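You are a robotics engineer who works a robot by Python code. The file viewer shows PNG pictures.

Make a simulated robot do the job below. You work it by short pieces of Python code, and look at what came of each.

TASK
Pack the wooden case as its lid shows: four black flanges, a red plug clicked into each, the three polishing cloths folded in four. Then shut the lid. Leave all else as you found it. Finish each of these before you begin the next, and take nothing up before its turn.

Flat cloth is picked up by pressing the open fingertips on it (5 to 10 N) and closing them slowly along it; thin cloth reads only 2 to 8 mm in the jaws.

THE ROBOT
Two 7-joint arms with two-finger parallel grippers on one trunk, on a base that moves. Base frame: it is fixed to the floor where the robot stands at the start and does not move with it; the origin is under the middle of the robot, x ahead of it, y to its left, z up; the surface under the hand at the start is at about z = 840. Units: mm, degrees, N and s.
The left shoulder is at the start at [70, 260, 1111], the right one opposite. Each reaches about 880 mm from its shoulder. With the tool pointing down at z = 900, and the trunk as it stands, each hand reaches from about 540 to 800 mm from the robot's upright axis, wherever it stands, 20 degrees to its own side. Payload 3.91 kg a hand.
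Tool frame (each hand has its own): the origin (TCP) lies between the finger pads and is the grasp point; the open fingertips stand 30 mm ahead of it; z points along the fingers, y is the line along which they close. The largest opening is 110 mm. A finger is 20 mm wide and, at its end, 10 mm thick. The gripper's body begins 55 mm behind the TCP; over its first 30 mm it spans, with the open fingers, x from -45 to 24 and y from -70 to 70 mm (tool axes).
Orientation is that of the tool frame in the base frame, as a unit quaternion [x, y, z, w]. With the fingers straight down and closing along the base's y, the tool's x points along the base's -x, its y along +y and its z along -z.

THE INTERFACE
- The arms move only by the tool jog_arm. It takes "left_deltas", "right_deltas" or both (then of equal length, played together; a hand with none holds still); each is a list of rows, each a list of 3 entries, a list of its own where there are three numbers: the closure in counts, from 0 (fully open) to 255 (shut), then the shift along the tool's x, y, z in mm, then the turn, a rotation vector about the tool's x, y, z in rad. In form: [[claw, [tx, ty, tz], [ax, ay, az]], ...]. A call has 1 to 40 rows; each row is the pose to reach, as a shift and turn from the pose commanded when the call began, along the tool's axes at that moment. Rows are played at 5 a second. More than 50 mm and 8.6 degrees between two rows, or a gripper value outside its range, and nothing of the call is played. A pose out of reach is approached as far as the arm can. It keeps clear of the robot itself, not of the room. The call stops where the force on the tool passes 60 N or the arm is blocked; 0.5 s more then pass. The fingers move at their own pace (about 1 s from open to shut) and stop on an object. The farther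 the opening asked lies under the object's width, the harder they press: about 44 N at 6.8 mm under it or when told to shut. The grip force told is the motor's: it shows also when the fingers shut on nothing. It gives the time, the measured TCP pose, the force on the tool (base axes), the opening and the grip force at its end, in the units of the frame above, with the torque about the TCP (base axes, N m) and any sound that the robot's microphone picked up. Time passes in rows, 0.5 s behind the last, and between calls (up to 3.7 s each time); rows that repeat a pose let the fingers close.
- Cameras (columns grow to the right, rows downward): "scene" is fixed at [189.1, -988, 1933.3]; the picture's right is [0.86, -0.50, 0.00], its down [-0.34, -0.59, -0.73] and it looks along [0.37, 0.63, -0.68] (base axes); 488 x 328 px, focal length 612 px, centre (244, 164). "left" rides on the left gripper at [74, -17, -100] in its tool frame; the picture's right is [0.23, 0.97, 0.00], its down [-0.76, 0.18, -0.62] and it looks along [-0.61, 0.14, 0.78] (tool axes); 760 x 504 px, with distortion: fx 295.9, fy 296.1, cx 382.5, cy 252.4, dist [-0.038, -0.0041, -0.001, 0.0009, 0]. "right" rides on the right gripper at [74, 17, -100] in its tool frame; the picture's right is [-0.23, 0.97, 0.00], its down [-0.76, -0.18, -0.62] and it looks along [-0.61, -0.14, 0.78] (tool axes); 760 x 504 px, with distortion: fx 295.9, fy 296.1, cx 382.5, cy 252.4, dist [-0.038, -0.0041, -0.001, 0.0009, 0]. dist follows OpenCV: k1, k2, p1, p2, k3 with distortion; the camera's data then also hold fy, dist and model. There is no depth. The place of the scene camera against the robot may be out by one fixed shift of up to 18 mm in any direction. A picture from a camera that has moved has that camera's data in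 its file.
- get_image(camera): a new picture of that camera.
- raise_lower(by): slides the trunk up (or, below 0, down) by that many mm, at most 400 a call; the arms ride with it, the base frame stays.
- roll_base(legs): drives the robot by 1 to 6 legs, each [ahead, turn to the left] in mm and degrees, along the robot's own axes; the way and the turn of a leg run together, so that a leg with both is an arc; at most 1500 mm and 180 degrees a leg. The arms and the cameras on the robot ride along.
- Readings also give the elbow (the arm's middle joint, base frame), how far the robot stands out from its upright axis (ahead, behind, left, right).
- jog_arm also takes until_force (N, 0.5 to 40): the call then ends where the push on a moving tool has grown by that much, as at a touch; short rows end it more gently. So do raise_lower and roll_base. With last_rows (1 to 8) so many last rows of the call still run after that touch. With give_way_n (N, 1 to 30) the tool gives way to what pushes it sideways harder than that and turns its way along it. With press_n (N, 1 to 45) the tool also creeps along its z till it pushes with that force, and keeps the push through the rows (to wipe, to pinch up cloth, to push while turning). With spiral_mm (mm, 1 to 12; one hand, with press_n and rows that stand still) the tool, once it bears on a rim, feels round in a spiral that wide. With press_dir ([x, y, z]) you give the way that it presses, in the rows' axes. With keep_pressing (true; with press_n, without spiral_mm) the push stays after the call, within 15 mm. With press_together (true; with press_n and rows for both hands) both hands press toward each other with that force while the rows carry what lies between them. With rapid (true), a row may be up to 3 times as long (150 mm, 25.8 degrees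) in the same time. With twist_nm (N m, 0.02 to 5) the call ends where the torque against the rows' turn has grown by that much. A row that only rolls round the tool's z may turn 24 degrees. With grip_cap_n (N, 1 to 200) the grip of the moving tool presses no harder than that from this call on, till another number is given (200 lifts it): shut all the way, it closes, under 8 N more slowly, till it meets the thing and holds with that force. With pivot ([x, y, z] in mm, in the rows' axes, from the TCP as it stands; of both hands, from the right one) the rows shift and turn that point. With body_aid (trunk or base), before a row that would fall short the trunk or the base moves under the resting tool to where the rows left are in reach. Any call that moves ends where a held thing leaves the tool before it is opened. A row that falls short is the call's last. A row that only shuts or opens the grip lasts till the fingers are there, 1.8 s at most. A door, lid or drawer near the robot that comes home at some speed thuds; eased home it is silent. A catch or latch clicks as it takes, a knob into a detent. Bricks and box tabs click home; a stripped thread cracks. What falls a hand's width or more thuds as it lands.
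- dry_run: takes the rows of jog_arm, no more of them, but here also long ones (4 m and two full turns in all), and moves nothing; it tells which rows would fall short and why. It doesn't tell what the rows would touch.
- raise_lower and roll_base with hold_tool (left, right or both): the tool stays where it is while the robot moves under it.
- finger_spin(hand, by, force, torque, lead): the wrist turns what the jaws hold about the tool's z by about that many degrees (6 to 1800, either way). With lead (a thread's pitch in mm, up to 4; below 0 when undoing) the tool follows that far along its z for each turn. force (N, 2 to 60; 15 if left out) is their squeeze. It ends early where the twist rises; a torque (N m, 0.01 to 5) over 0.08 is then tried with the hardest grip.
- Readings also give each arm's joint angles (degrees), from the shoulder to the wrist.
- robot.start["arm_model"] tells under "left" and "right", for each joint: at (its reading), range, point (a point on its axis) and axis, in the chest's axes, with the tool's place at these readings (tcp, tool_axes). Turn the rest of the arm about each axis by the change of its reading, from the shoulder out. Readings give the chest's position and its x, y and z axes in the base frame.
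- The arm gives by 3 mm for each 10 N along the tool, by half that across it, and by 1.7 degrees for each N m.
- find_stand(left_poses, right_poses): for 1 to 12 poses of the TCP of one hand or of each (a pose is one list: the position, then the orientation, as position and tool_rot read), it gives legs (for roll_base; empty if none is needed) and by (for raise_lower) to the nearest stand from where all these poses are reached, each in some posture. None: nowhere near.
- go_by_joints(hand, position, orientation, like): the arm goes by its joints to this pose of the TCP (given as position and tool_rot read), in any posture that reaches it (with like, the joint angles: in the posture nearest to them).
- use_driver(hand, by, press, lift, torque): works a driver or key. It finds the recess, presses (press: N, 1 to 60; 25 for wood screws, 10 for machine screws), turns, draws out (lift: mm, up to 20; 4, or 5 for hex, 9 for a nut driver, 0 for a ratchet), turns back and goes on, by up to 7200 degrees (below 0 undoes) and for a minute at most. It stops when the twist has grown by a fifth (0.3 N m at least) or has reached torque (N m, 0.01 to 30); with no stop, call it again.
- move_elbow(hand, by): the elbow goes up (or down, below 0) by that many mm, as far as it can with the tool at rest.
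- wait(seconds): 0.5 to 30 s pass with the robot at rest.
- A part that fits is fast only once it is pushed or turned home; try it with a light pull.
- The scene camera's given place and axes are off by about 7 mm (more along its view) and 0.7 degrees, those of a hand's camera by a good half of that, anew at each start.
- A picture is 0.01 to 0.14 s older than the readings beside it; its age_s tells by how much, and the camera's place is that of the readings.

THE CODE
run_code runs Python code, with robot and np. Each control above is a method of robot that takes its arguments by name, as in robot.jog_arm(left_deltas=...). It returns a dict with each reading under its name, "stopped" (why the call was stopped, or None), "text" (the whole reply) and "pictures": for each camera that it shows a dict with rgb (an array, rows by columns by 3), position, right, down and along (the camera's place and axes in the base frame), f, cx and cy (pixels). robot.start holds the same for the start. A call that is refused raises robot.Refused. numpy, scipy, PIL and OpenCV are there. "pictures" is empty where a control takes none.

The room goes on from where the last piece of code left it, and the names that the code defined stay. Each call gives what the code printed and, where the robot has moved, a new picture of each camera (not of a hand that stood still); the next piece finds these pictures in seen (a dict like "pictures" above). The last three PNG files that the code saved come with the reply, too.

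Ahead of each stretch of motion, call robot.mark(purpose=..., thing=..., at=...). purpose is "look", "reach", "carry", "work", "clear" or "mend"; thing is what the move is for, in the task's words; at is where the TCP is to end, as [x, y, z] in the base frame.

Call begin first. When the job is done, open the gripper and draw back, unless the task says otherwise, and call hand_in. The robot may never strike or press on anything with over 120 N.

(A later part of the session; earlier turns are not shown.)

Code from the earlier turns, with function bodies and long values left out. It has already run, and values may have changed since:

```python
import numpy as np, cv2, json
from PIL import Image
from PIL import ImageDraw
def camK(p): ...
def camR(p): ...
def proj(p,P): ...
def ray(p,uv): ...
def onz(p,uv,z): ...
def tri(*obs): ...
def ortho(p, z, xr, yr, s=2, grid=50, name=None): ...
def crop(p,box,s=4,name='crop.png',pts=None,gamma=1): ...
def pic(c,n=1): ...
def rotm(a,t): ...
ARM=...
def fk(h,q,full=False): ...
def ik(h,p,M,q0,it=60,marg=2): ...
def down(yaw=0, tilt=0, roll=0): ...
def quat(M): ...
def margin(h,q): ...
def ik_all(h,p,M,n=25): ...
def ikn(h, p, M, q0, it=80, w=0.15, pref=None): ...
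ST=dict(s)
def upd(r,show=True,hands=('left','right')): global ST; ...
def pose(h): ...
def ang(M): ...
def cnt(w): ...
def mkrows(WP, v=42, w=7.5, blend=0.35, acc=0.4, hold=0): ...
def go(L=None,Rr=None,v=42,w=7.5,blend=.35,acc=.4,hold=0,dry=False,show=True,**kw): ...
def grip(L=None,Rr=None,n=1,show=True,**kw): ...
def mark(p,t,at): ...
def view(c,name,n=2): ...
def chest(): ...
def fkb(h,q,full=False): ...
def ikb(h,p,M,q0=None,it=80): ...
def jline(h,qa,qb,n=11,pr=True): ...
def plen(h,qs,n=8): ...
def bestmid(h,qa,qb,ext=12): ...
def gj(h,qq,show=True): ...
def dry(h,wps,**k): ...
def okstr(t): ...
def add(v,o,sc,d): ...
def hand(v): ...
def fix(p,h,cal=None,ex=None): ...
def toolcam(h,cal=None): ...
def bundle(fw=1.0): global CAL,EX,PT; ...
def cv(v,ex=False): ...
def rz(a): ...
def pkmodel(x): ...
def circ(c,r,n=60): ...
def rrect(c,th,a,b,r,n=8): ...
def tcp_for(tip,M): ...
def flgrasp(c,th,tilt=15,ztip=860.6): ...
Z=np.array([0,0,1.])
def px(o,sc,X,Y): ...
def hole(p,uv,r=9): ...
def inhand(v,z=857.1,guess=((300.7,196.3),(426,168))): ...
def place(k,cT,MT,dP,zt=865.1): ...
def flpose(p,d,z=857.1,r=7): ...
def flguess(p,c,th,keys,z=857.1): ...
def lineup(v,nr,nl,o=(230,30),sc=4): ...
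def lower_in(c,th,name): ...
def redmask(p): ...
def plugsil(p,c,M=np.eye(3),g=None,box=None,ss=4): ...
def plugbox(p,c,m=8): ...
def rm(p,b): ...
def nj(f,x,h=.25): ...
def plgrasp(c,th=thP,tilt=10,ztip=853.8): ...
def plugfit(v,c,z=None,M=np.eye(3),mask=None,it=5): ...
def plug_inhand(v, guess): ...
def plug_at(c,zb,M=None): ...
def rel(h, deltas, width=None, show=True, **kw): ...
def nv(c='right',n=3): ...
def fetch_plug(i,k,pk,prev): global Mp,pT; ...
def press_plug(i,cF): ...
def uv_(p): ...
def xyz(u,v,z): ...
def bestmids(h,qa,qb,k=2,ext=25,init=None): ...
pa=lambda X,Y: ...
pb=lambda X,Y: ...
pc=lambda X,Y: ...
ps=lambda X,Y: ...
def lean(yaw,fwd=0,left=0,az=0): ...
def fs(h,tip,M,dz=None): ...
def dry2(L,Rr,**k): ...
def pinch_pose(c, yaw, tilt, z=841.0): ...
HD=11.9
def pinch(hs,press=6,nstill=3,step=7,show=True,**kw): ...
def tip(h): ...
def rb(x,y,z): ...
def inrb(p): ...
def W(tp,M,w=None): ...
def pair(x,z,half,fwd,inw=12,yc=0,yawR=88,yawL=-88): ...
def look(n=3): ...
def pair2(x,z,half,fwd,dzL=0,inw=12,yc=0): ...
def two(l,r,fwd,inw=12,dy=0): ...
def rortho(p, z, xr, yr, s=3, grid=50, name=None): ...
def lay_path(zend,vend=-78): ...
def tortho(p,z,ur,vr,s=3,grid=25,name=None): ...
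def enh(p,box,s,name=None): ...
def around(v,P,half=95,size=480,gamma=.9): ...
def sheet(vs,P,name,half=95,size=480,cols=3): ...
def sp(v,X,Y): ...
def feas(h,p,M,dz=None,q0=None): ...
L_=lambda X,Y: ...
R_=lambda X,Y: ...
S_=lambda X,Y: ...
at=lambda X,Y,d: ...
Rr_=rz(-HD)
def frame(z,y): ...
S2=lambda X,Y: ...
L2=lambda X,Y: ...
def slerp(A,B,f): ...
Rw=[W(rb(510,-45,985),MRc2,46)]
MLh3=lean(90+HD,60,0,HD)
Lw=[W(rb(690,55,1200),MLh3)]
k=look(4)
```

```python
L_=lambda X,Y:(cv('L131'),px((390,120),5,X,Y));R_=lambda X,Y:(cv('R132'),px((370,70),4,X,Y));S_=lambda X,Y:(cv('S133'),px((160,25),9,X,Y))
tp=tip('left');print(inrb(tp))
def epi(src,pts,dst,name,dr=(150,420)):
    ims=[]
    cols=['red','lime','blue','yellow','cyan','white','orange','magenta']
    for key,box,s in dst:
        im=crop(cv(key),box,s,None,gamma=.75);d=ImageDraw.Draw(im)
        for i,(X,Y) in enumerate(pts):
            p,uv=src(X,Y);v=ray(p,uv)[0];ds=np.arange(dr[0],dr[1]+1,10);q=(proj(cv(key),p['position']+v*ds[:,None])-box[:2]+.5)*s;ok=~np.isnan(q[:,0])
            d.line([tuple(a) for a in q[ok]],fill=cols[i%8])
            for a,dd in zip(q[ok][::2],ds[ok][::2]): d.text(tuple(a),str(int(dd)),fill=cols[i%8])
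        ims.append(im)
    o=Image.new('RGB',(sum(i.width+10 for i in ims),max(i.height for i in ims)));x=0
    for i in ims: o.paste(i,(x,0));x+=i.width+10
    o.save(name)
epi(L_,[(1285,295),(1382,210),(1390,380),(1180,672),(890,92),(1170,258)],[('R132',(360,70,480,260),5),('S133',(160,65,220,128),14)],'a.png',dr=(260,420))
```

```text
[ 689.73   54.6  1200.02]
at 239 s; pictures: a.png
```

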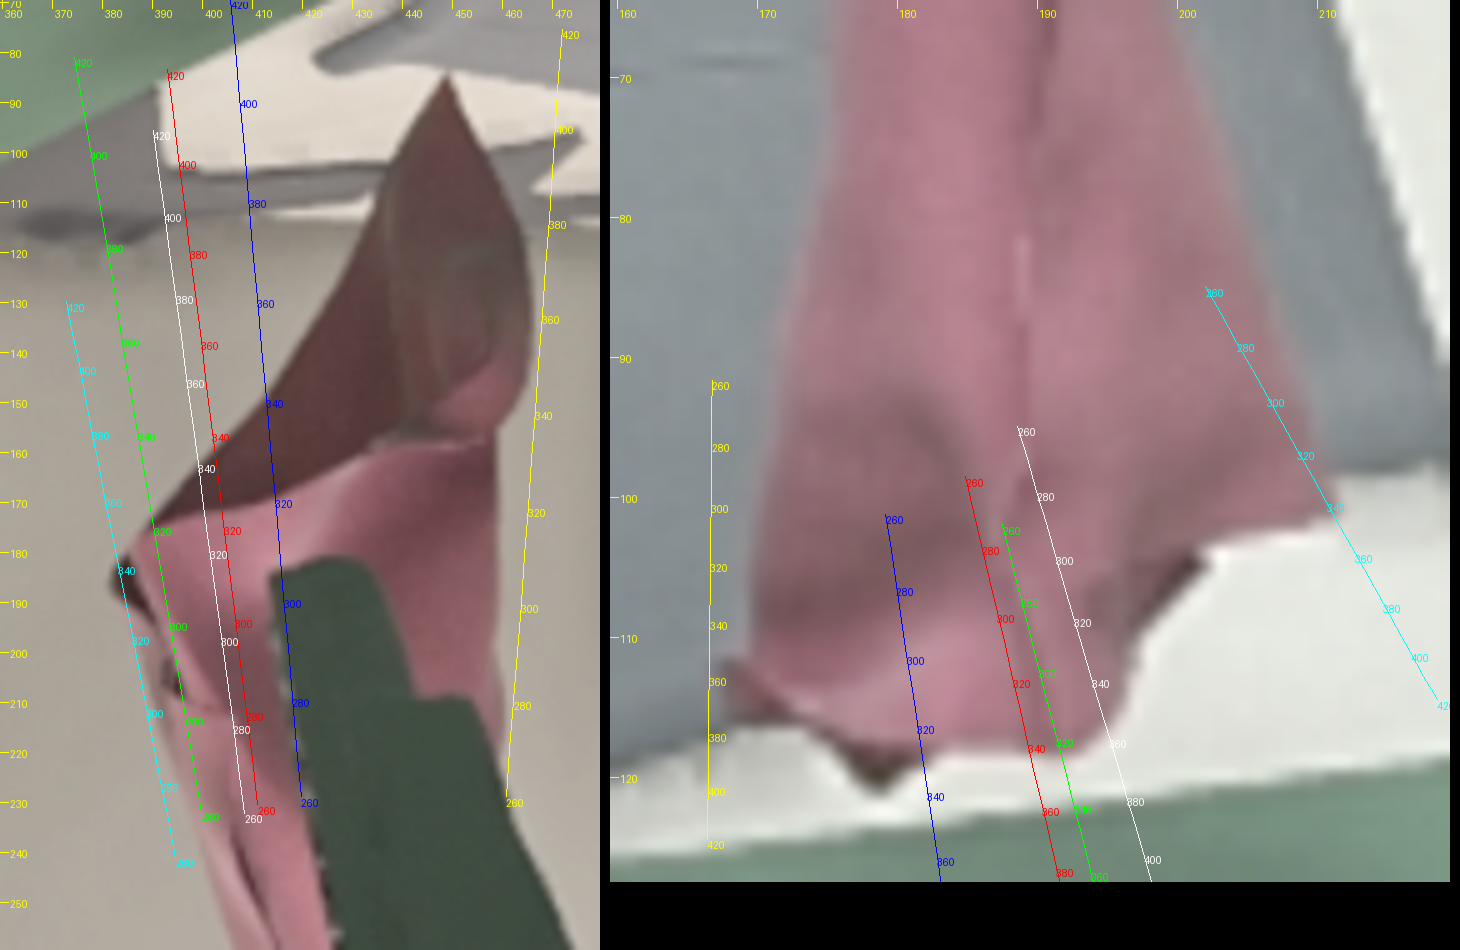

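```python
def atd(o,d): return o[0]['position']+ray(*o)[0]*d
pts=dict(zc=atd(L_(1285,295),283),xc=atd(L_(1382,210),321),near=atd(L_(1390,380),321),leftfold=atd(L_(1180,672),350),farfold=atd(L_(890,92),342))
pts['bottom']=tri(R_(318,60),S_(172,868))[0];print(tri(R_(318,60),S_(172,868))[1])
pts['R65']=tri(R_(65,440),S_(325,810))[0];print(tri(R_(65,440),S_(325,810))[1])
pts['S380']=tri(R_(105,550),S_(382,720))[0];print(tri(R_(105,550),S_(382,720))[1])
for n_,q in pts.items(): print(n_,inrb(q).round(),np.linalg.norm(q-tp).round())
names=list(pts)
print(np.array([[np.linalg.norm(pts[a]-pts[b]) for a in names] for b in names]).round())
```

```text
[0.2, 0.2]
[0.3, 0.3]
[8.6, 8.6]
zc [ 657.   31. 1007.] 197.0
xc [662.  21. 968.] 236.0
near [646.  42. 968.] 237.0
leftfold [642. 103. 953.] 256.0
farfold [740.  36. 975.] 232.0
bottom [689. 121. 884.] 323.0
R65 [674.  19. 973.] 231.0
S380 [ 692.   22. 1001.] 202.0
[[  0.  41.  42.  91.  90. 156.  41.  37.]
 [ 41.   0.  27.  86.  80. 134.  13.  44.]
 [ 42.  27.   0.  63.  95. 124.  37.  60.]
 [ 91.  86.  63.   0. 121.  86.  93. 106.]
 [ 90.  80.  95. 121.   0. 135.  68.  56.]
 [156. 134. 124.  86. 135.   0. 137. 153.]
 [ 41.  13.  37.  93.  68. 137.   0.  33.]
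 [ 37.  44.  60. 106.  56. 153.  33.   0.]]
at 239 s; pictures: none, as the robot has not moved
```

```python
def curve3(oa,cb):
    # oa: one observation; cb: list of observations along a polyline in another view
    best=None
    for a,b in zip(cb[:-1],cb[1:]):
        for f in np.linspace(0,1,21):
            X,res=tri(oa,(a[0],a[1]+f*(b[1]-a[1])))
            if best is None or sum(res)<best[1]: best=(X,sum(res)+1e-9)
    return best
hemS=[S_(*p) for p in [(285,80),(298,150),(303,240),(293,320),(275,430),(267,530),(265,650),(250,715),(275,780),(295,835)]]
HEM=[]
for q in [(130,328),(200,303),(300,285),(400,277),(520,274),(640,278),(800,287),(920,293),(1050,278),(1170,257),(1285,295)]:
    X,r=curve3(L_(*q),hemS);HEM.append(X);print(q,inrb(X).round(),round(r,1),np.linalg.norm(X-tp).round())
HEM=np.array(HEM)
crop(cv('R132'),(360,150,480,310),6,'a.png',pts=proj(cv('R132'),HEM),gamma=.7)
enh(cv('L131'),(385,150,545,260),8,'b.png')
crop(cv('S133'),(165,22,205,80),16,'c.png',gamma=.6)
```

```text
(130, 328) [ 706.   56. 1174.] 0.2 31.0
(200, 303) [ 705.   53. 1166.] 0.0 37.0
(300, 285) [ 703.   50. 1154.] 0.4 48.0
(400, 277) [ 703.   50. 1138.] 0.2 64.0
(520, 274) [ 698.   47. 1123.] 0.2 78.0
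(640, 278) [ 691.   44. 1109.] 0.4 92.0
(800, 287) [ 683.   42. 1087.] 0.2 114.0
(920, 293) [ 679.   41. 1064.] 0.2 137.0
(1050, 278) [ 672.   36. 1045.] 0.2 157.0
(1170, 257) [ 666.   30. 1029.] 0.0 175.0
(1285, 295) [ 658.   31. 1006.] 2.8 198.0
at 239 s; pictures: a.png, b.png, c.png
```

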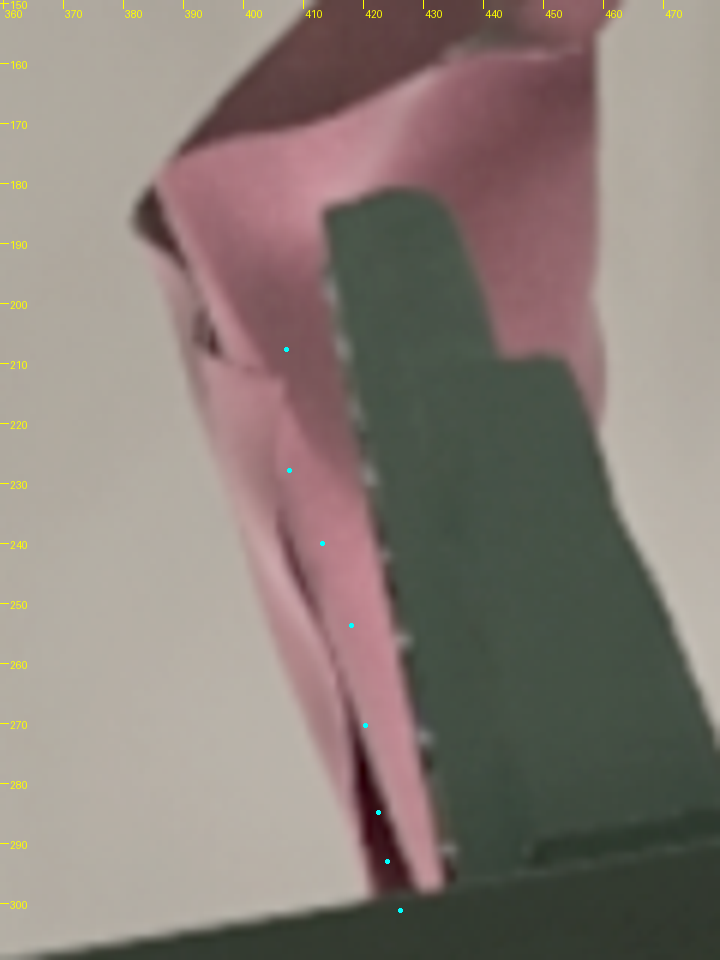

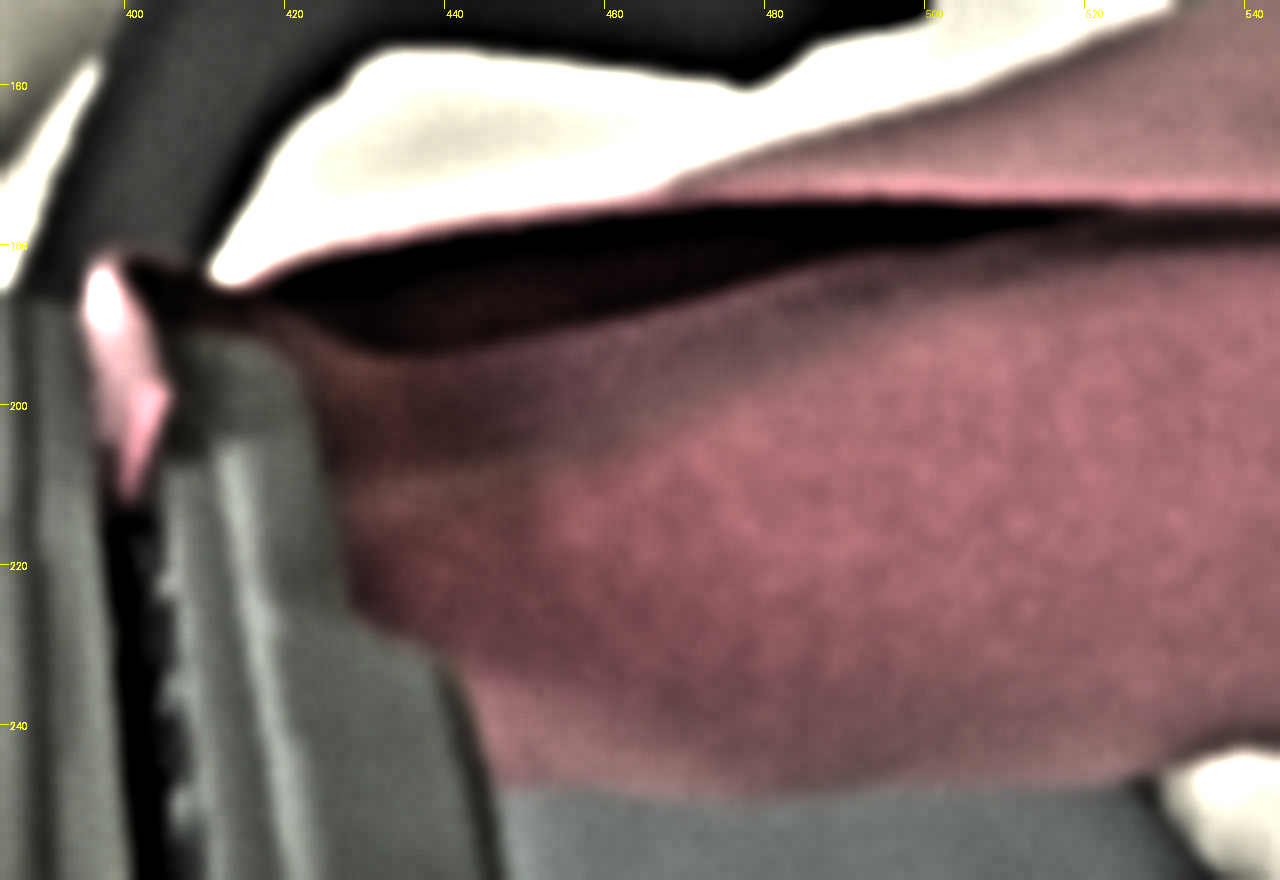

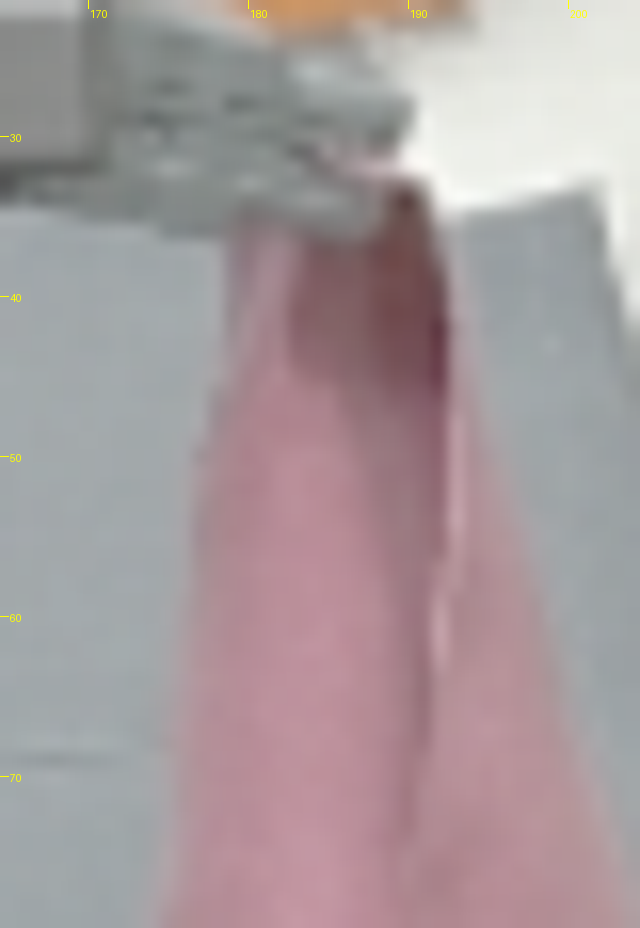

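```python
for fw,ll_ in ((25,-60),(35,-55),(40,-45),(20,-70)):
    M_=lean(88+HD,fw,ll_,HD);print(fw,ll_,(Rr_@M_).round(2).T.tolist(),dry('left',[W(rb(650,50,1190),M_)]))
    q,e=ikb('left',tcp_for(rb(650,50,1190),M_),M_,np.array(ST['left_joint angles']));print(q.round(),e)
for P_ in ([640,-110,1080],):
    M_=lean(88+HD,25,50,HD);print(dry('right',[W(rb(*P_),M_)]))
# folding poses with the left hand in this grip
for P_,fw,ll_ in (([590,98,1115],35,-55),([660,105,1092],35,-55),([570,106,1022],28,-55),([480,106,953],20,-55),([600,107,868],10,-50)):
    M_=lean(88+HD,fw,ll_,HD);q,e=ikb('left',tcp_for(rb(*P_),M_),M_,q);print(P_,q.round(),round(e,1),margin('left',q).min().round())
```

```text
25 -60 [[-0.4, -0.5, 0.77], [-0.89, 0.02, -0.45], [0.21, -0.87, -0.45]] [12] left hand would fall short: row 6, 7, 8, 9, 10, 11, 12 (row 6: the arm would meet the robot's body; short by 5.0 mm and 10.0 degrees; another posture of the arm reaches the last pose; with body_aid the robot looks for a place from which the rows are in reach)
[  51.  -22.   30.   84.   44. -114.   31.] 90.8416679096064
35 -55 [[-0.5, -0.57, 0.65], [-0.8, 0.02, -0.6], [0.33, -0.82, -0.47]] [11] left hand would fall short: row 6, 7, 8, 9, 10, 11 (row 6: the arm would meet the robot's body; short by 5.0 mm and 9.0 degrees; another posture of the arm reaches the last pose; with body_aid the robot looks for a place from which the rows are in reach)
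[  47.  -22.   22.   89.   56. -114.   18.] 68.36443797157365
40 -45 [[-0.48, -0.71, 0.52], [-0.75, 0.02, -0.66], [0.45, -0.71, -0.54]] [10] left hand would fall short: row 5, 6, 7, 8, 9, 10 (row 5: the arm would meet the robot's body; short by 5.0 mm and 7.0 degrees; another posture of the arm reaches the last pose; with body_aid the robot looks for a place from which the rows are in reach)
[  43.  -22.    8.   94.   67. -113.   16.] 15.501373820610102
20 -70 [[-0.35, -0.34, 0.87], [-0.93, 0.01, -0.37], [0.12, -0.94, -0.32]] [14] left hand would fall short: row 5, 6, 7, 8, 9, 10, 11, 12, 13, 14 (row 5: the arm would meet the robot's body; short by 3.0 mm and 7.0 degrees; another posture of the arm reaches the last pose; with body_aid the robot looks for a place from which the rows are in reach)
[  56.  -22.   45.   78.   36. -114.   34.] 117.04806132291289
[12] every row is in reach
[590, 98, 1115] [  36.  -22.   29.  100.   48. -114.   14.] 88.6 1.0
[660, 105, 1092] [  48.  -22.   40.   76.   54. -113.    0.] 22.6 1.0
[570, 106, 1022] [  32.  -22.   35.   90.   51. -114.    6.] 61.1 1.0
[480, 106, 953] [  19.  -22.   32.   96.   50. -114.    6.] 79.3 1.0
[600, 107, 868] [ 51. -15.  68.  36.  54. -79.  -6.] 0.0 8.0
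at 239 s; pictures: scene
```

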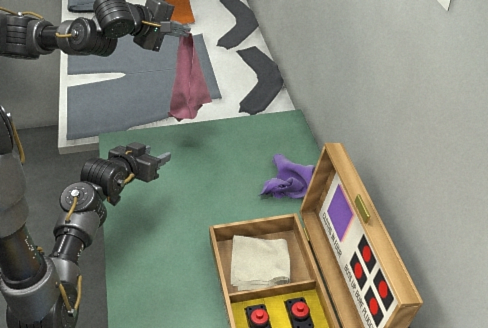

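```python
print(ARM['left']['rng'].tolist())
rng=np.random.default_rng(0)
def sols(h,tp,M,n=14):
    out=[];r=ARM[h]['rng']
    for i in range(n):
        q0=np.array([rng.uniform(10,80),rng.uniform(0,80),rng.uniform(-100,20),rng.uniform(60,110),rng.uniform(-150,150),rng.uniform(-80,40),rng.uniform(-170,170)])
        q,e=ikb(h,tcp_for(tp,M),M,q0,60)
        if e<1.5 and not any(np.abs(q-o).max()<25 for o in out): out.append(q)
    return out
for P_,fw,ll_ in (([650,50,1190],35,-55),([590,98,1115],45,-35),([570,106,1022],32,-40),([480,106,953],25,-40),([600,107,868],10,-45)):
    M_=lean(88+HD,fw,ll_,HD);print(P_)
    for q in sols('left',rb(*P_),M_): print('   ',q.round().astype(int).tolist(),margin('left',q).min().round())
```

```text
[[-66.0, 170.0], [-23.0, 147.0], [-147.0, 147.0], [2.0, 144.0], [-84.0, 84.0], [-115.0, 115.0], [-172.0, 172.0]]
[650, 50, 1190]
    [78, 37, -86, 92, -27, 7, -147] 25.0
[590, 98, 1115]
    [75, 43, -95, 114, -22, -30, -152] 20.0
    [26, -22, 3, 111, 68, -106, 10] 1.0
[570, 106, 1022]
    [63, 43, -90, 103, -24, -14, -155] 17.0
    [94, -17, 144, 97, 77, -34, -104] 3.0
[480, 106, 953]
    [85, -17, 146, 103, 80, -37, -114] 1.0
    [65, 43, -112, 108, -8, -18, -151] 21.0
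[600, 107, 868]
    [48, -19, 60, 44, 53, -81, -1] 4.0
    [40, 7, 1, 29, -70, -35, 140] 14.0
    [63, 23, -112, 56, -14, 27, -142] 30.0
    [36, -15, 55, 50, -40, -86, 86] 8.0
    [38, -21, 53, 56, 7, -90, 44] 2.0
at 239 s; pictures: none, as the robot has not moved
```

```python
q0=np.array(ST['left_joint angles'])
for yw in (135,155,175):
    q=q0.copy();print('yaw',yw,dry('left',[W(rb(660,55,1195),lean(yw+HD,55,0,HD))])[:150])
    for P_,fw,ll_ in (([660,55,1195],55,0),([590,98,1115],45,-5),([660,105,1092],45,-5),([570,106,1022],36,-5),([480,106,953],28,-5),([600,107,868],10,-5)):
        M_=lean(yw+HD,fw,ll_,HD);q,e=ikb('left',tcp_for(rb(*P_),M_),M_,q);print('  ',P_,q.round(),round(e,1),margin('left',q).min().round())
```

```text
yaw 135 [9] every row is in reach
   [660, 55, 1195] [ 57.  11. -73. 103.  55. -96. 153.] 0.0 19.0
   [590, 98, 1115] [ 38.  16. -59. 116.  47. -96. 149.] 0.0 19.0
   [660, 105, 1092] [ 29.   0. -32. 101.  36. -83. 131.] 0.0 23.0
   [570, 106, 1022] [ 23.   8. -44. 109.  43. -90. 137.] 0.0 25.0
   [480, 106, 953] [ 15.  14. -54. 113.  47. -91. 143.] 0.0 24.0
   [600, 107, 868] [ 26. -11. -12.  67.  18. -84. 131.] 0.0 12.0
yaw 155 [12] every row is in reach
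   [660, 55, 1195] [ 59.  10. -78. 102.  68. -97. 165.] 0.0 7.0
   [590, 98, 1115] [ 42.  17. -67. 115.  60. -97. 163.] 0.0 9.0
   [660, 105, 1092] [ 30.  -2. -33. 100.  47. -82. 140.] 0.0 21.0
   [570, 106, 1022] [ 25.   8. -48. 108.  55. -90. 149.] 0.0 23.0
   [480, 106, 953] [ 18.  14. -59. 113.  59. -92. 156.] 0.0 16.0
   [600, 107, 868] [ 27. -13. -11.  66.  31. -82. 139.] 0.0 10.0
yaw 175 [14] left hand would fall short: row 14 (row 14: joint 5, 7 at its end (1 is at the shoulder); short by 2.0 mm and 4.0 degrees; another posture of the
   [660, 55, 1195] [  64.    9.  -86.   99.   83. -100.  171.] 23.7 1.0
   [590, 98, 1115] [  52.   18.  -82.  113.   83. -100.  171.] 16.3 1.0
   [660, 105, 1092] [ 30.  -5. -32.  98.  57. -81. 148.] 0.0 18.0
   [570, 106, 1022] [ 27.   8. -52. 107.  67. -91. 161.] 0.0 11.0
   [480, 106, 953] [ 22.  15. -65. 112.  71. -93. 169.] 0.0 3.0
   [600, 107, 868] [ 28. -15.  -9.  63.  43. -80. 146.] 0.0 8.0
at 239 s; pictures: scene
```

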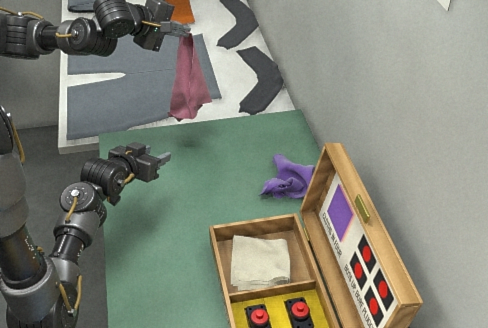

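```python
MLh4=lean(152+HD,55,0,HD);MRc3=lean(88+HD,35,55,HD)
Lw=[W(rb(665,50,1195),MLh4)];Rw=[W(rb(615,-105,1020),MRc3,40)]
print(dry2(Lw,Rw,v=34))
mark('reach','pink polishing cloth',Rw[-1][0])
go(L=Lw,Rr=Rw,v=34,acc=.35)
upd(robot.wait(seconds=.6),False)
k=look(3)
sheet(k,tip('left')-160*Z,'a.png',half=170,size=500)
```

```text
[12] every row is in reach
t 242.5 stopped: None ["left joints allow a turn about the tool's z of: [360.0, -20.0]", "right joints allow a turn about the tool's z of: [190.0, -220.0]"] chest [65.4, 6.5, 1409.9]
  left [681.6, 188.5, 1212.5] ypr [149.2, -46.1, -33.7] F [0.0, 0.0, 0.0] T [0.04, 0.05, -0.02] w 1.9 g 44.1 q [57, 9, -74, 101, 61, -96, 165]
  right [684.2, 4.9, 1033.6] ypr [139.6, 43.9, -49.6] F [0.6, 0.8, -1.4] T [0.1, 0.02, 0.04] w 39.7 g 0.0 q [42, 33, -49, 80, -45, 5, 1]
['L134', 'R135', 'S136']
at 245 s; pictures: scene, right, left, a.png
```

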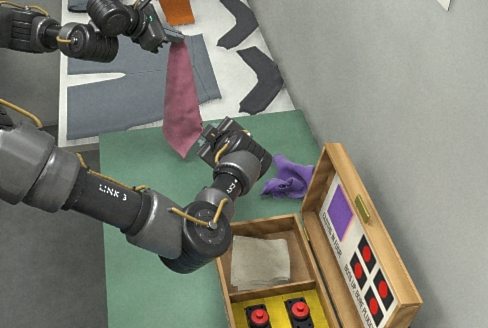

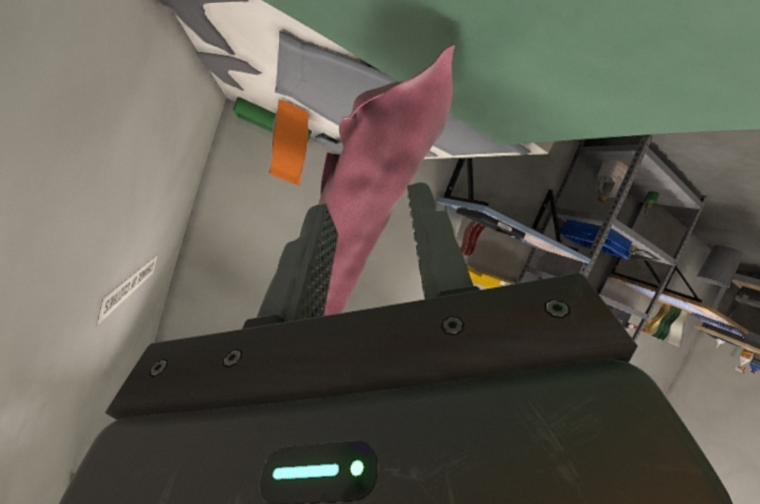

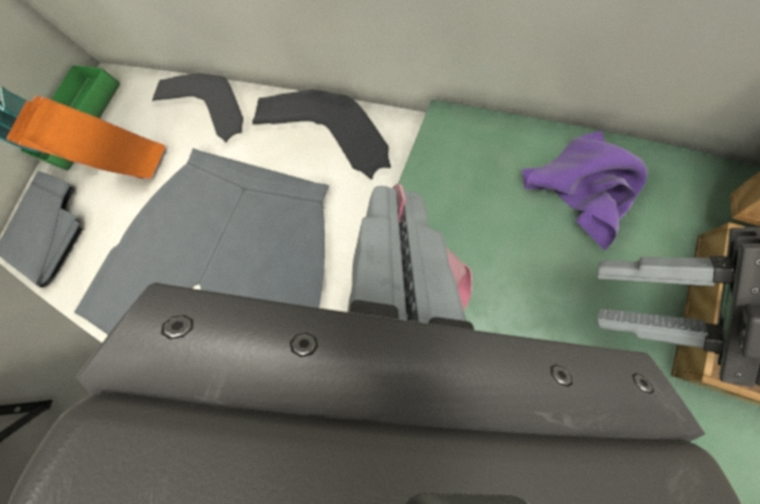

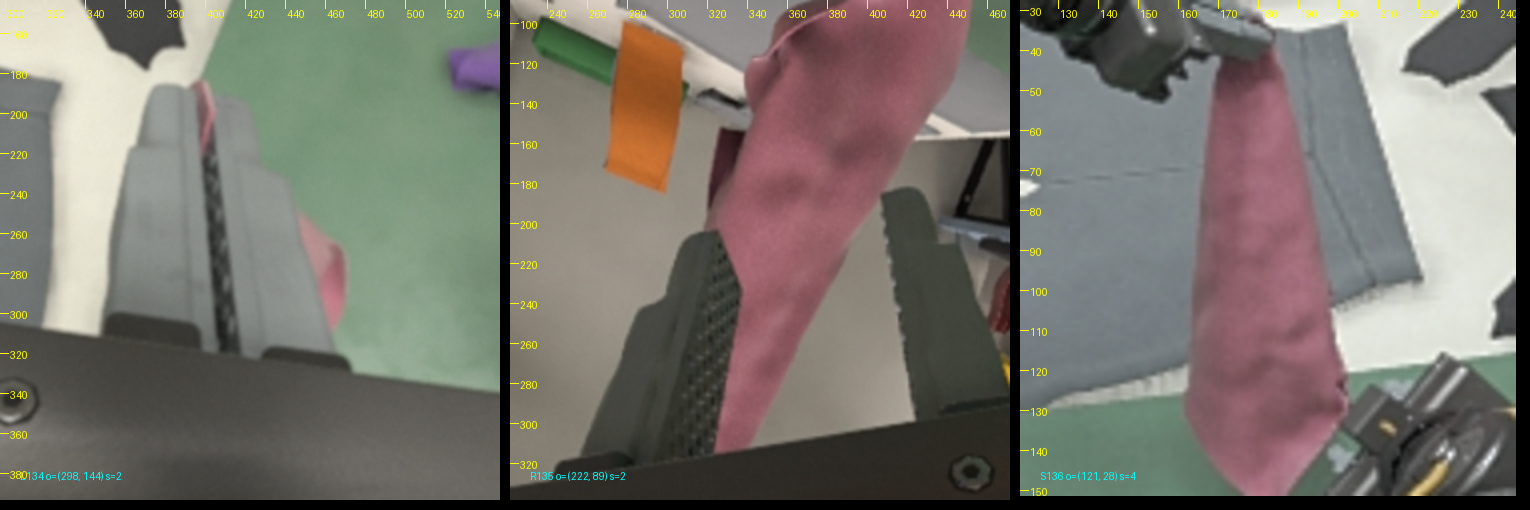

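```python
crop(cv('R135'),(290,30,470,250),5,'a.png',gamma=.65)
enh(cv('S136'),(150,60,215,165),9,'b.png')
crop(cv('L134'),(420,225,500,325),8,'c.png',gamma=.8)
```

```text
at 245 s; pictures: a.png, b.png, c.png
```

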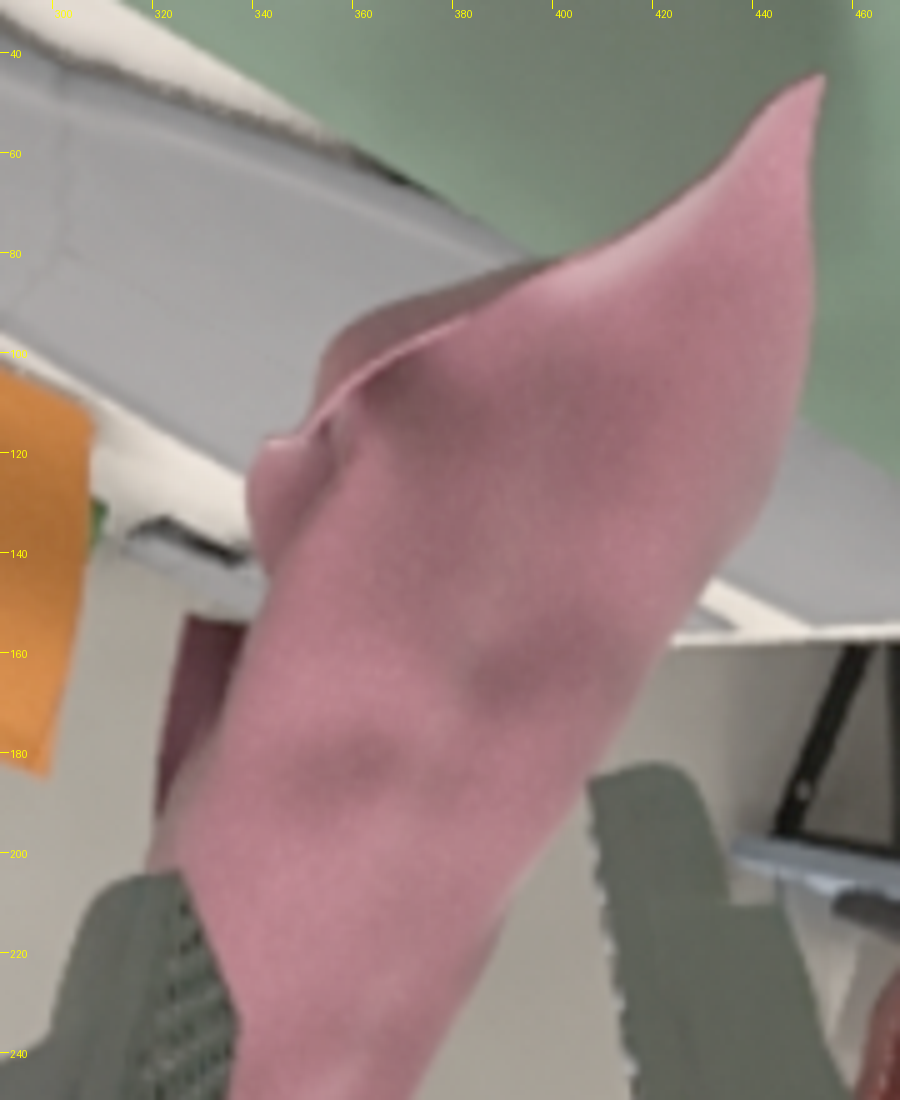

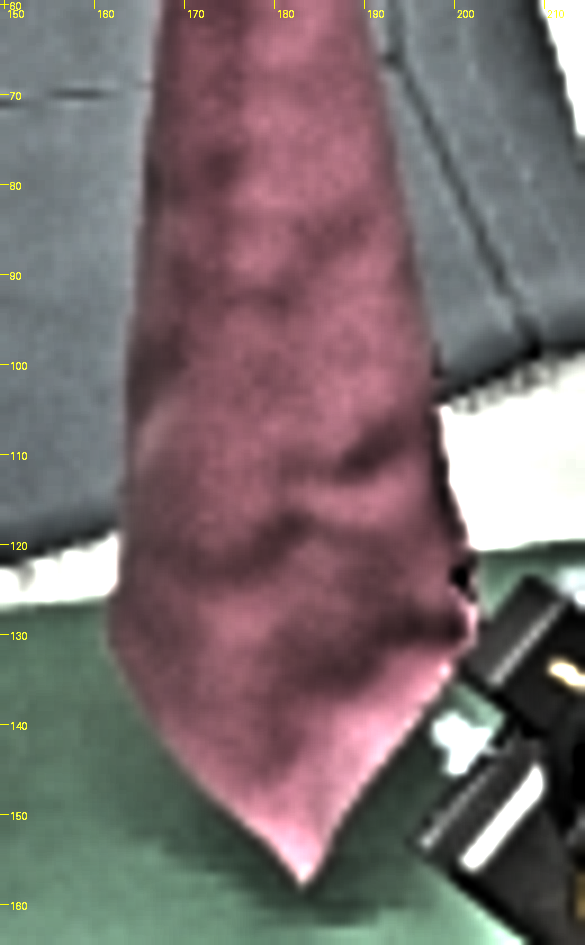

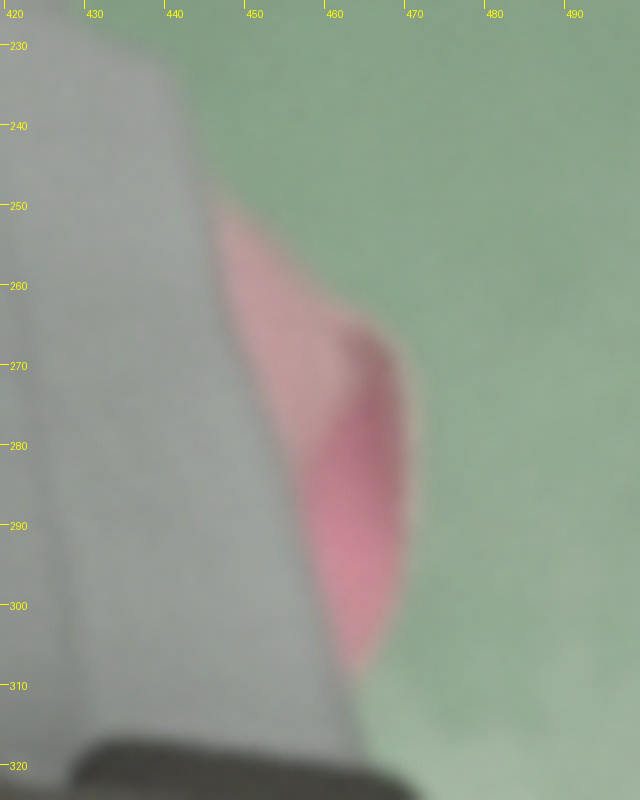

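```python
tp=tip('left');p=cv('R135');print('cam',inrb(p['position']).round(),'tip',inrb(tp).round())
o=(p,px((290,30),5,187,615))
for d in range(230,380,15):
    X=atd(o,d);print(d,inrb(X).round(),np.linalg.norm(X-tp).round(),proj(cv('S136'),X).round(1),proj(cv('L134'),X).round())
for a,b in (((822,72),(303,885)),((265,440),(475,600)),((330,350),(475,635)),((760,500),(105,640))):
    X,res=tri((p,px((290,30),5,*a)),(cv('S136'),px((150,60),9,*b)));print(inrb(X).round(),res,np.linalg.norm(X-tp).round())
```

```text
cam [ 585. -254. 1017.] tip [ 665.   50. 1195.]
230 [671. -42. 994.] 222.0 [209.3 119.3] [511. 255.]
245 [677. -28. 992.] 218.0 [207.6 116.4] [496. 253.]
260 [683. -15. 991.] 215.0 [205.9 113.5] [482. 251.]
275 [688.  -1. 989.] 213.0 [204.2 110.6] [468. 249.]
290 [694.  13. 987.] 213.0 [202.5 107.8] [455. 247.]
305 [700.  27. 986.] 213.0 [200.9 105. ] [442. 245.]
320 [705.  41. 984.] 214.0 [199.3 102.2] [429. 243.]
335 [711.  54. 983.] 217.0 [197.7  99.5] [417. 242.]
350 [717.  68. 981.] 220.0 [196.1  96.9] [405. 240.]
365 [722.  82. 980.] 225.0 [194.6  94.2] [393. 238.]
[620.  12. 863.] [2.6, 2.6] 338.0
[674. -15. 958.] [5.8, 5.8] 246.0
[674. -11. 941.] [3.0, 3.0] 261.0
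[610.  90. 910.] [0.2, 0.2] 293.0
at 245 s; pictures: none, as the robot has not moved
```

```python
MRk=lean(88+HD,5,77,HD);MRk=rz(-8)@MRk
tc=rb(700,-25,1000)
print(dry('right',[W(tc,MRk,40)]))
mark('reach','pink polishing cloth',tcp_for(rb(705,60,995),MRk))
go(Rr=[W(rb(680,-70,1005),slerp(MRc3,MRk,.7),40),W(tc,MRk,40)],v=30)
print(inrb(ST['right_elbow']))
k=look(3)
crop(cv(k[1]),(250,20,550,320),3,'a.png',gamma=.65)
sheet([k[0],k[2]],rb(690,30,990),'b.png',half=110,size=500,cols=2)
```

```text
[8] right hand would fall short: row 8 (row 8: the arm is stretched; short by 5.0 mm and 1.0 degrees; the last pose is in reach with the trunk moved by -150.0 mm; with body_aid the robot looks for a place from which the rows are in reach)
t 246.9 stopped: None ['right hand out of reach, approached as far as the arm can: row 8 (row 8: the arm is stretched; short by 7.0 mm and 1.0 degrees)', "right joints allow a turn about the tool's z of: [120.0, -230.0]"] chest [65.3, 6.6, 1410.7]
  right [754.0, 91.9, 1009.5] ypr [110.7, 75.7, -17.6] F [0.3, 0.0, -1.2] T [0.16, 0.03, 0.01] w 39.7 g 0.1 q [60, 3, -97, 11, 0, 67, 56]
[ 395.2  -251.73 1215.  ]
['L137', 'R138', 'S139']
at 248 s; pictures: scene, right, a.png, b.png
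```

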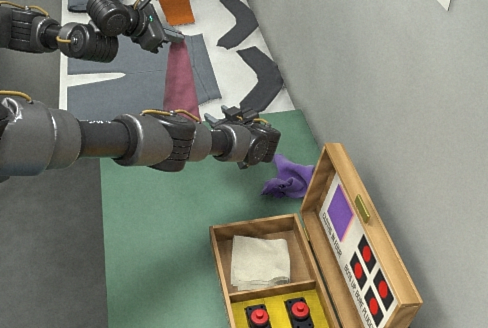

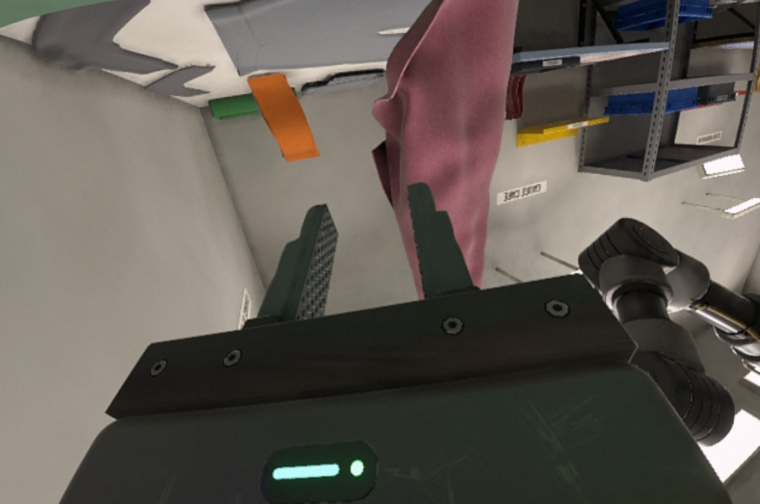

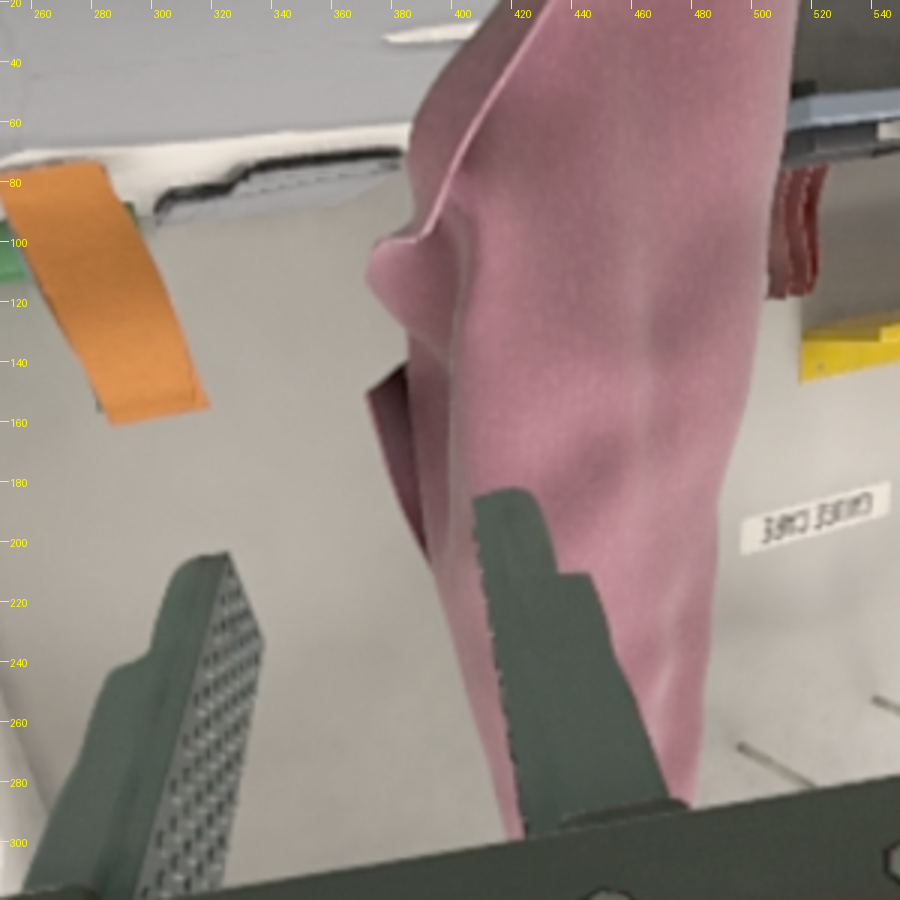

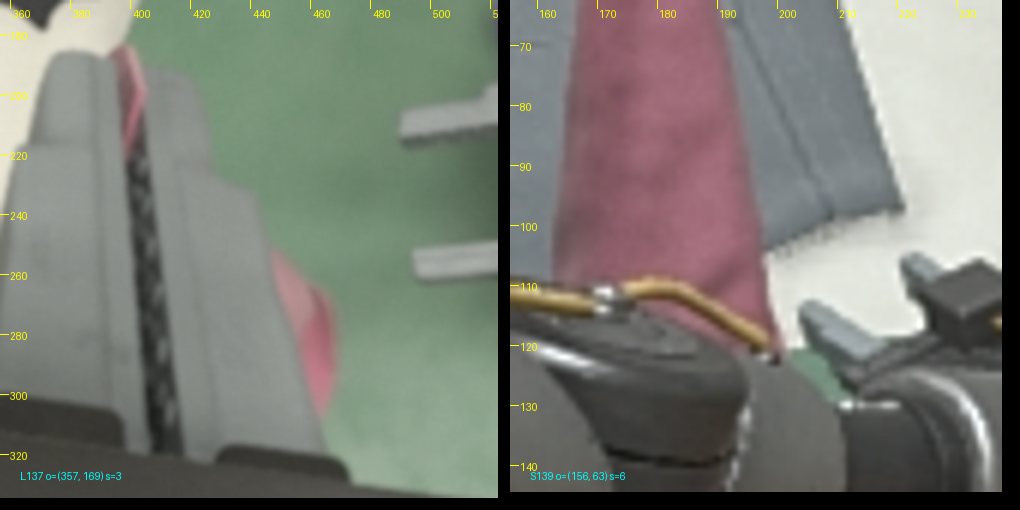

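```python
A1=lambda X,Y:(cv('R135'),px((290,30),5,X,Y));A2=lambda X,Y:(cv('R138'),px((250,20),3,X,Y))
wc,res=tri(A1(187,615),A2(367,394));print(inrb(wc).round(1),res,np.linalg.norm(wc-tp))
X,r=curve3(A1(160,770),[A2(367,394),A2(400,490),A2(428,562)]);print('upper hem',inrb(X).round(1),r);wu=X
X,r=curve3(A2(405,365),[A1(187,615),A1(247,622),A1(330,630)]);print('bottom hem',inrb(X).round(1),r);wb=X
X,r=curve3(A1(246,622),[A2(367,394),A2(405,365),A2(440,338)]);print('bottom hem',inrb(X).round(1),r)
X,r=tri(A1(250,480),A2(365,270));print('knob',inrb(X).round(1),r)
for Y in (330,400,480,560):
    X,r=curve3(A2(408+max(0,Y-420)*.16,Y),[A1(275,560),A1(245,625),A1(222,720),A1(160,810),A1(145,870)]);print('inner silhouette',inrb(X).round(1),round(r,1))
print(inrb(cv('R138')['position']),inrb(tip('right')))
```

```text
[709.9  52.6 982.9] [0.3, 0.3] 216.6400343938646
upper hem [ 700.5   43.2 1015.3] 0.200000001
bottom hem [701.8  66.7 978.2] 0.40000000100000005
bottom hem [702.2  65.4 978.5] 1e-09
knob [702.7  40.6 955.2] [0.1, 0.1]
inner silhouette [698.2  56.9 969.7] 0.2
inner silhouette [703.8  73.1 987.8] 0.2
inner silhouette [ 704.1   71.2 1009. ] 0.4
inner silhouette [ 698.3   45.6 1024.3] 0.0
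[ 655.09 -170.96  959.69] [ 696.19  -30.13 1002.41]
at 248 s; pictures: none, as the robot has not moved
```

```python
ML_=pose('left')[1];tl=inrb(tip('left'));qL=np.array(ST['left_joint angles']);qR=np.array(ST['right_joint angles'])
for d in ([-30,-15,60],[-45,-25,40],[-60,-30,20],[-20,-30,70],[-50,0,50]):
    P_=tl+d;q,e=ikb('left',tcp_for(rb(*P_),ML_),ML_,qL)
    s=dry('left',[W(rb(*P_),ML_)])
    out=[]
    for az in (0,-10):
        M_=rz(az)@lean(88+HD,3,80,HD);T_=rb(*(np.array([712,70,990])+d));q2,e2_=ikb('right',tcp_for(T_,M_),M_,np.array([50,15,-70,50,-20,50,30.]));out.append((q2.round().astype(int).tolist(),round(e2_)))
    print(d,q.round(),round(e),s[:90],out)
```

```text
[-30, -15, 60] [  74.   10.  -88.  107.   69. -110.  171.] 4 [5] every row is in reach [([63, -4, -99, 9, 0, 72, 63], 6), ([60, 10, -84, 41, -14, 44, 50], 0)]
[-45, -25, 40] [  79.    8. -101.  107.   80. -113.  171.] 13 [4] left hand would fall short: row 4 (row 4: joint 5, 7 at its end (1 is at the shoulder) [([61, -2, -99, 12, 0, 70, 61], 1), ([57, 11, -82, 43, -15, 43, 47], 0)]
[-60, -30, 20] [  83.    6. -111.  108.   83. -114.  171.] 37 [5] left hand would fall short: row 4, 5 (row 4: joint 5, 7 at its end (1 is at the should [([59, 1, -98, 19, -1, 67, 58], 0), ([55, 12, -81, 45, -15, 42, 44], 0)]
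[-20, -30, 70] [  71.    7.  -82.  103.   64. -109.  171.] 0 [5] every row is in reach [([63, -6, -99, 3, 0, 76, 64], 9), ([62, 10, -85, 40, -13, 46, 51], 0)]
[-50, 0, 50] [  80.   12. -101.  112.   78. -113.  171.] 19 [5] left hand would fall short: row 4, 5 (row 4: joint 5, 7 at its end (1 is at the should [([62, 1, -98, 23, -2, 63, 60], 0), ([57, 10, -81, 46, -16, 39, 46], 0)]
at 248 s; pictures: scene
```

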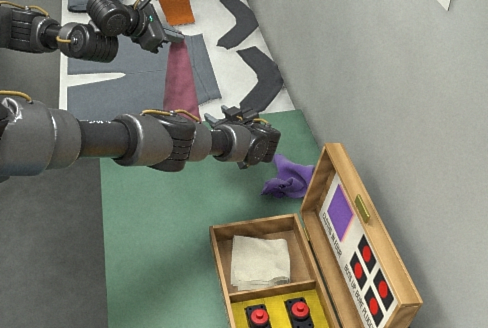

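```python
MLh5=lean(144+HD,56,0,HD);MRk=rz(-8)@lean(88+HD,3,80,HD)
Lw=[W(rb(633,32,1243),MLh5)];Rw=[W(rb(678,-30,1048),MRk,36)]
s=dry2(Lw,Rw,v=22);print(s)
assert 'every row' in s
mark('reach','pink polishing cloth',tcp_for(rb(680,45,1040),MRk))
go(L=Lw,Rr=Rw,v=22,acc=.35)
upd(robot.wait(seconds=.5),False)
k=look(3)
crop(cv(k[1]),(250,20,550,320),3,'a.png',gamma=.65)
sheet([k[0],k[2]],rb(660,10,1040),'b.png',half=110,size=500,cols=2)
```

```text
[6] every row is in reach
t 249.2 stopped: None ["left joints allow a turn about the tool's z of: [190.0, 0.0]", "right joints allow a turn about the tool's z of: [160.0, -280.0]"] chest [65.3, 6.6, 1410.5]
  left [653.4, 164.2, 1259.9] ypr [139.5, -42.6, -40.8] F [0.0, -0.2, -0.1] T [0.02, 0.03, 0.03] w 1.9 g 43.6 q [69, 11, -85, 108, 59, -106, 171]
  right [736.1, 87.9, 1052.5] ypr [98.5, 80.0, -5.3] F [0.3, 0.0, -1.6] T [0.2, 0.01, 0.03] w 36.7 g 0.0 q [62, 19, -95, 45, 0, 51, 61]
['L140', 'R141', 'S142']
at 252 s; pictures: scene, right, left, a.png, b.png
```

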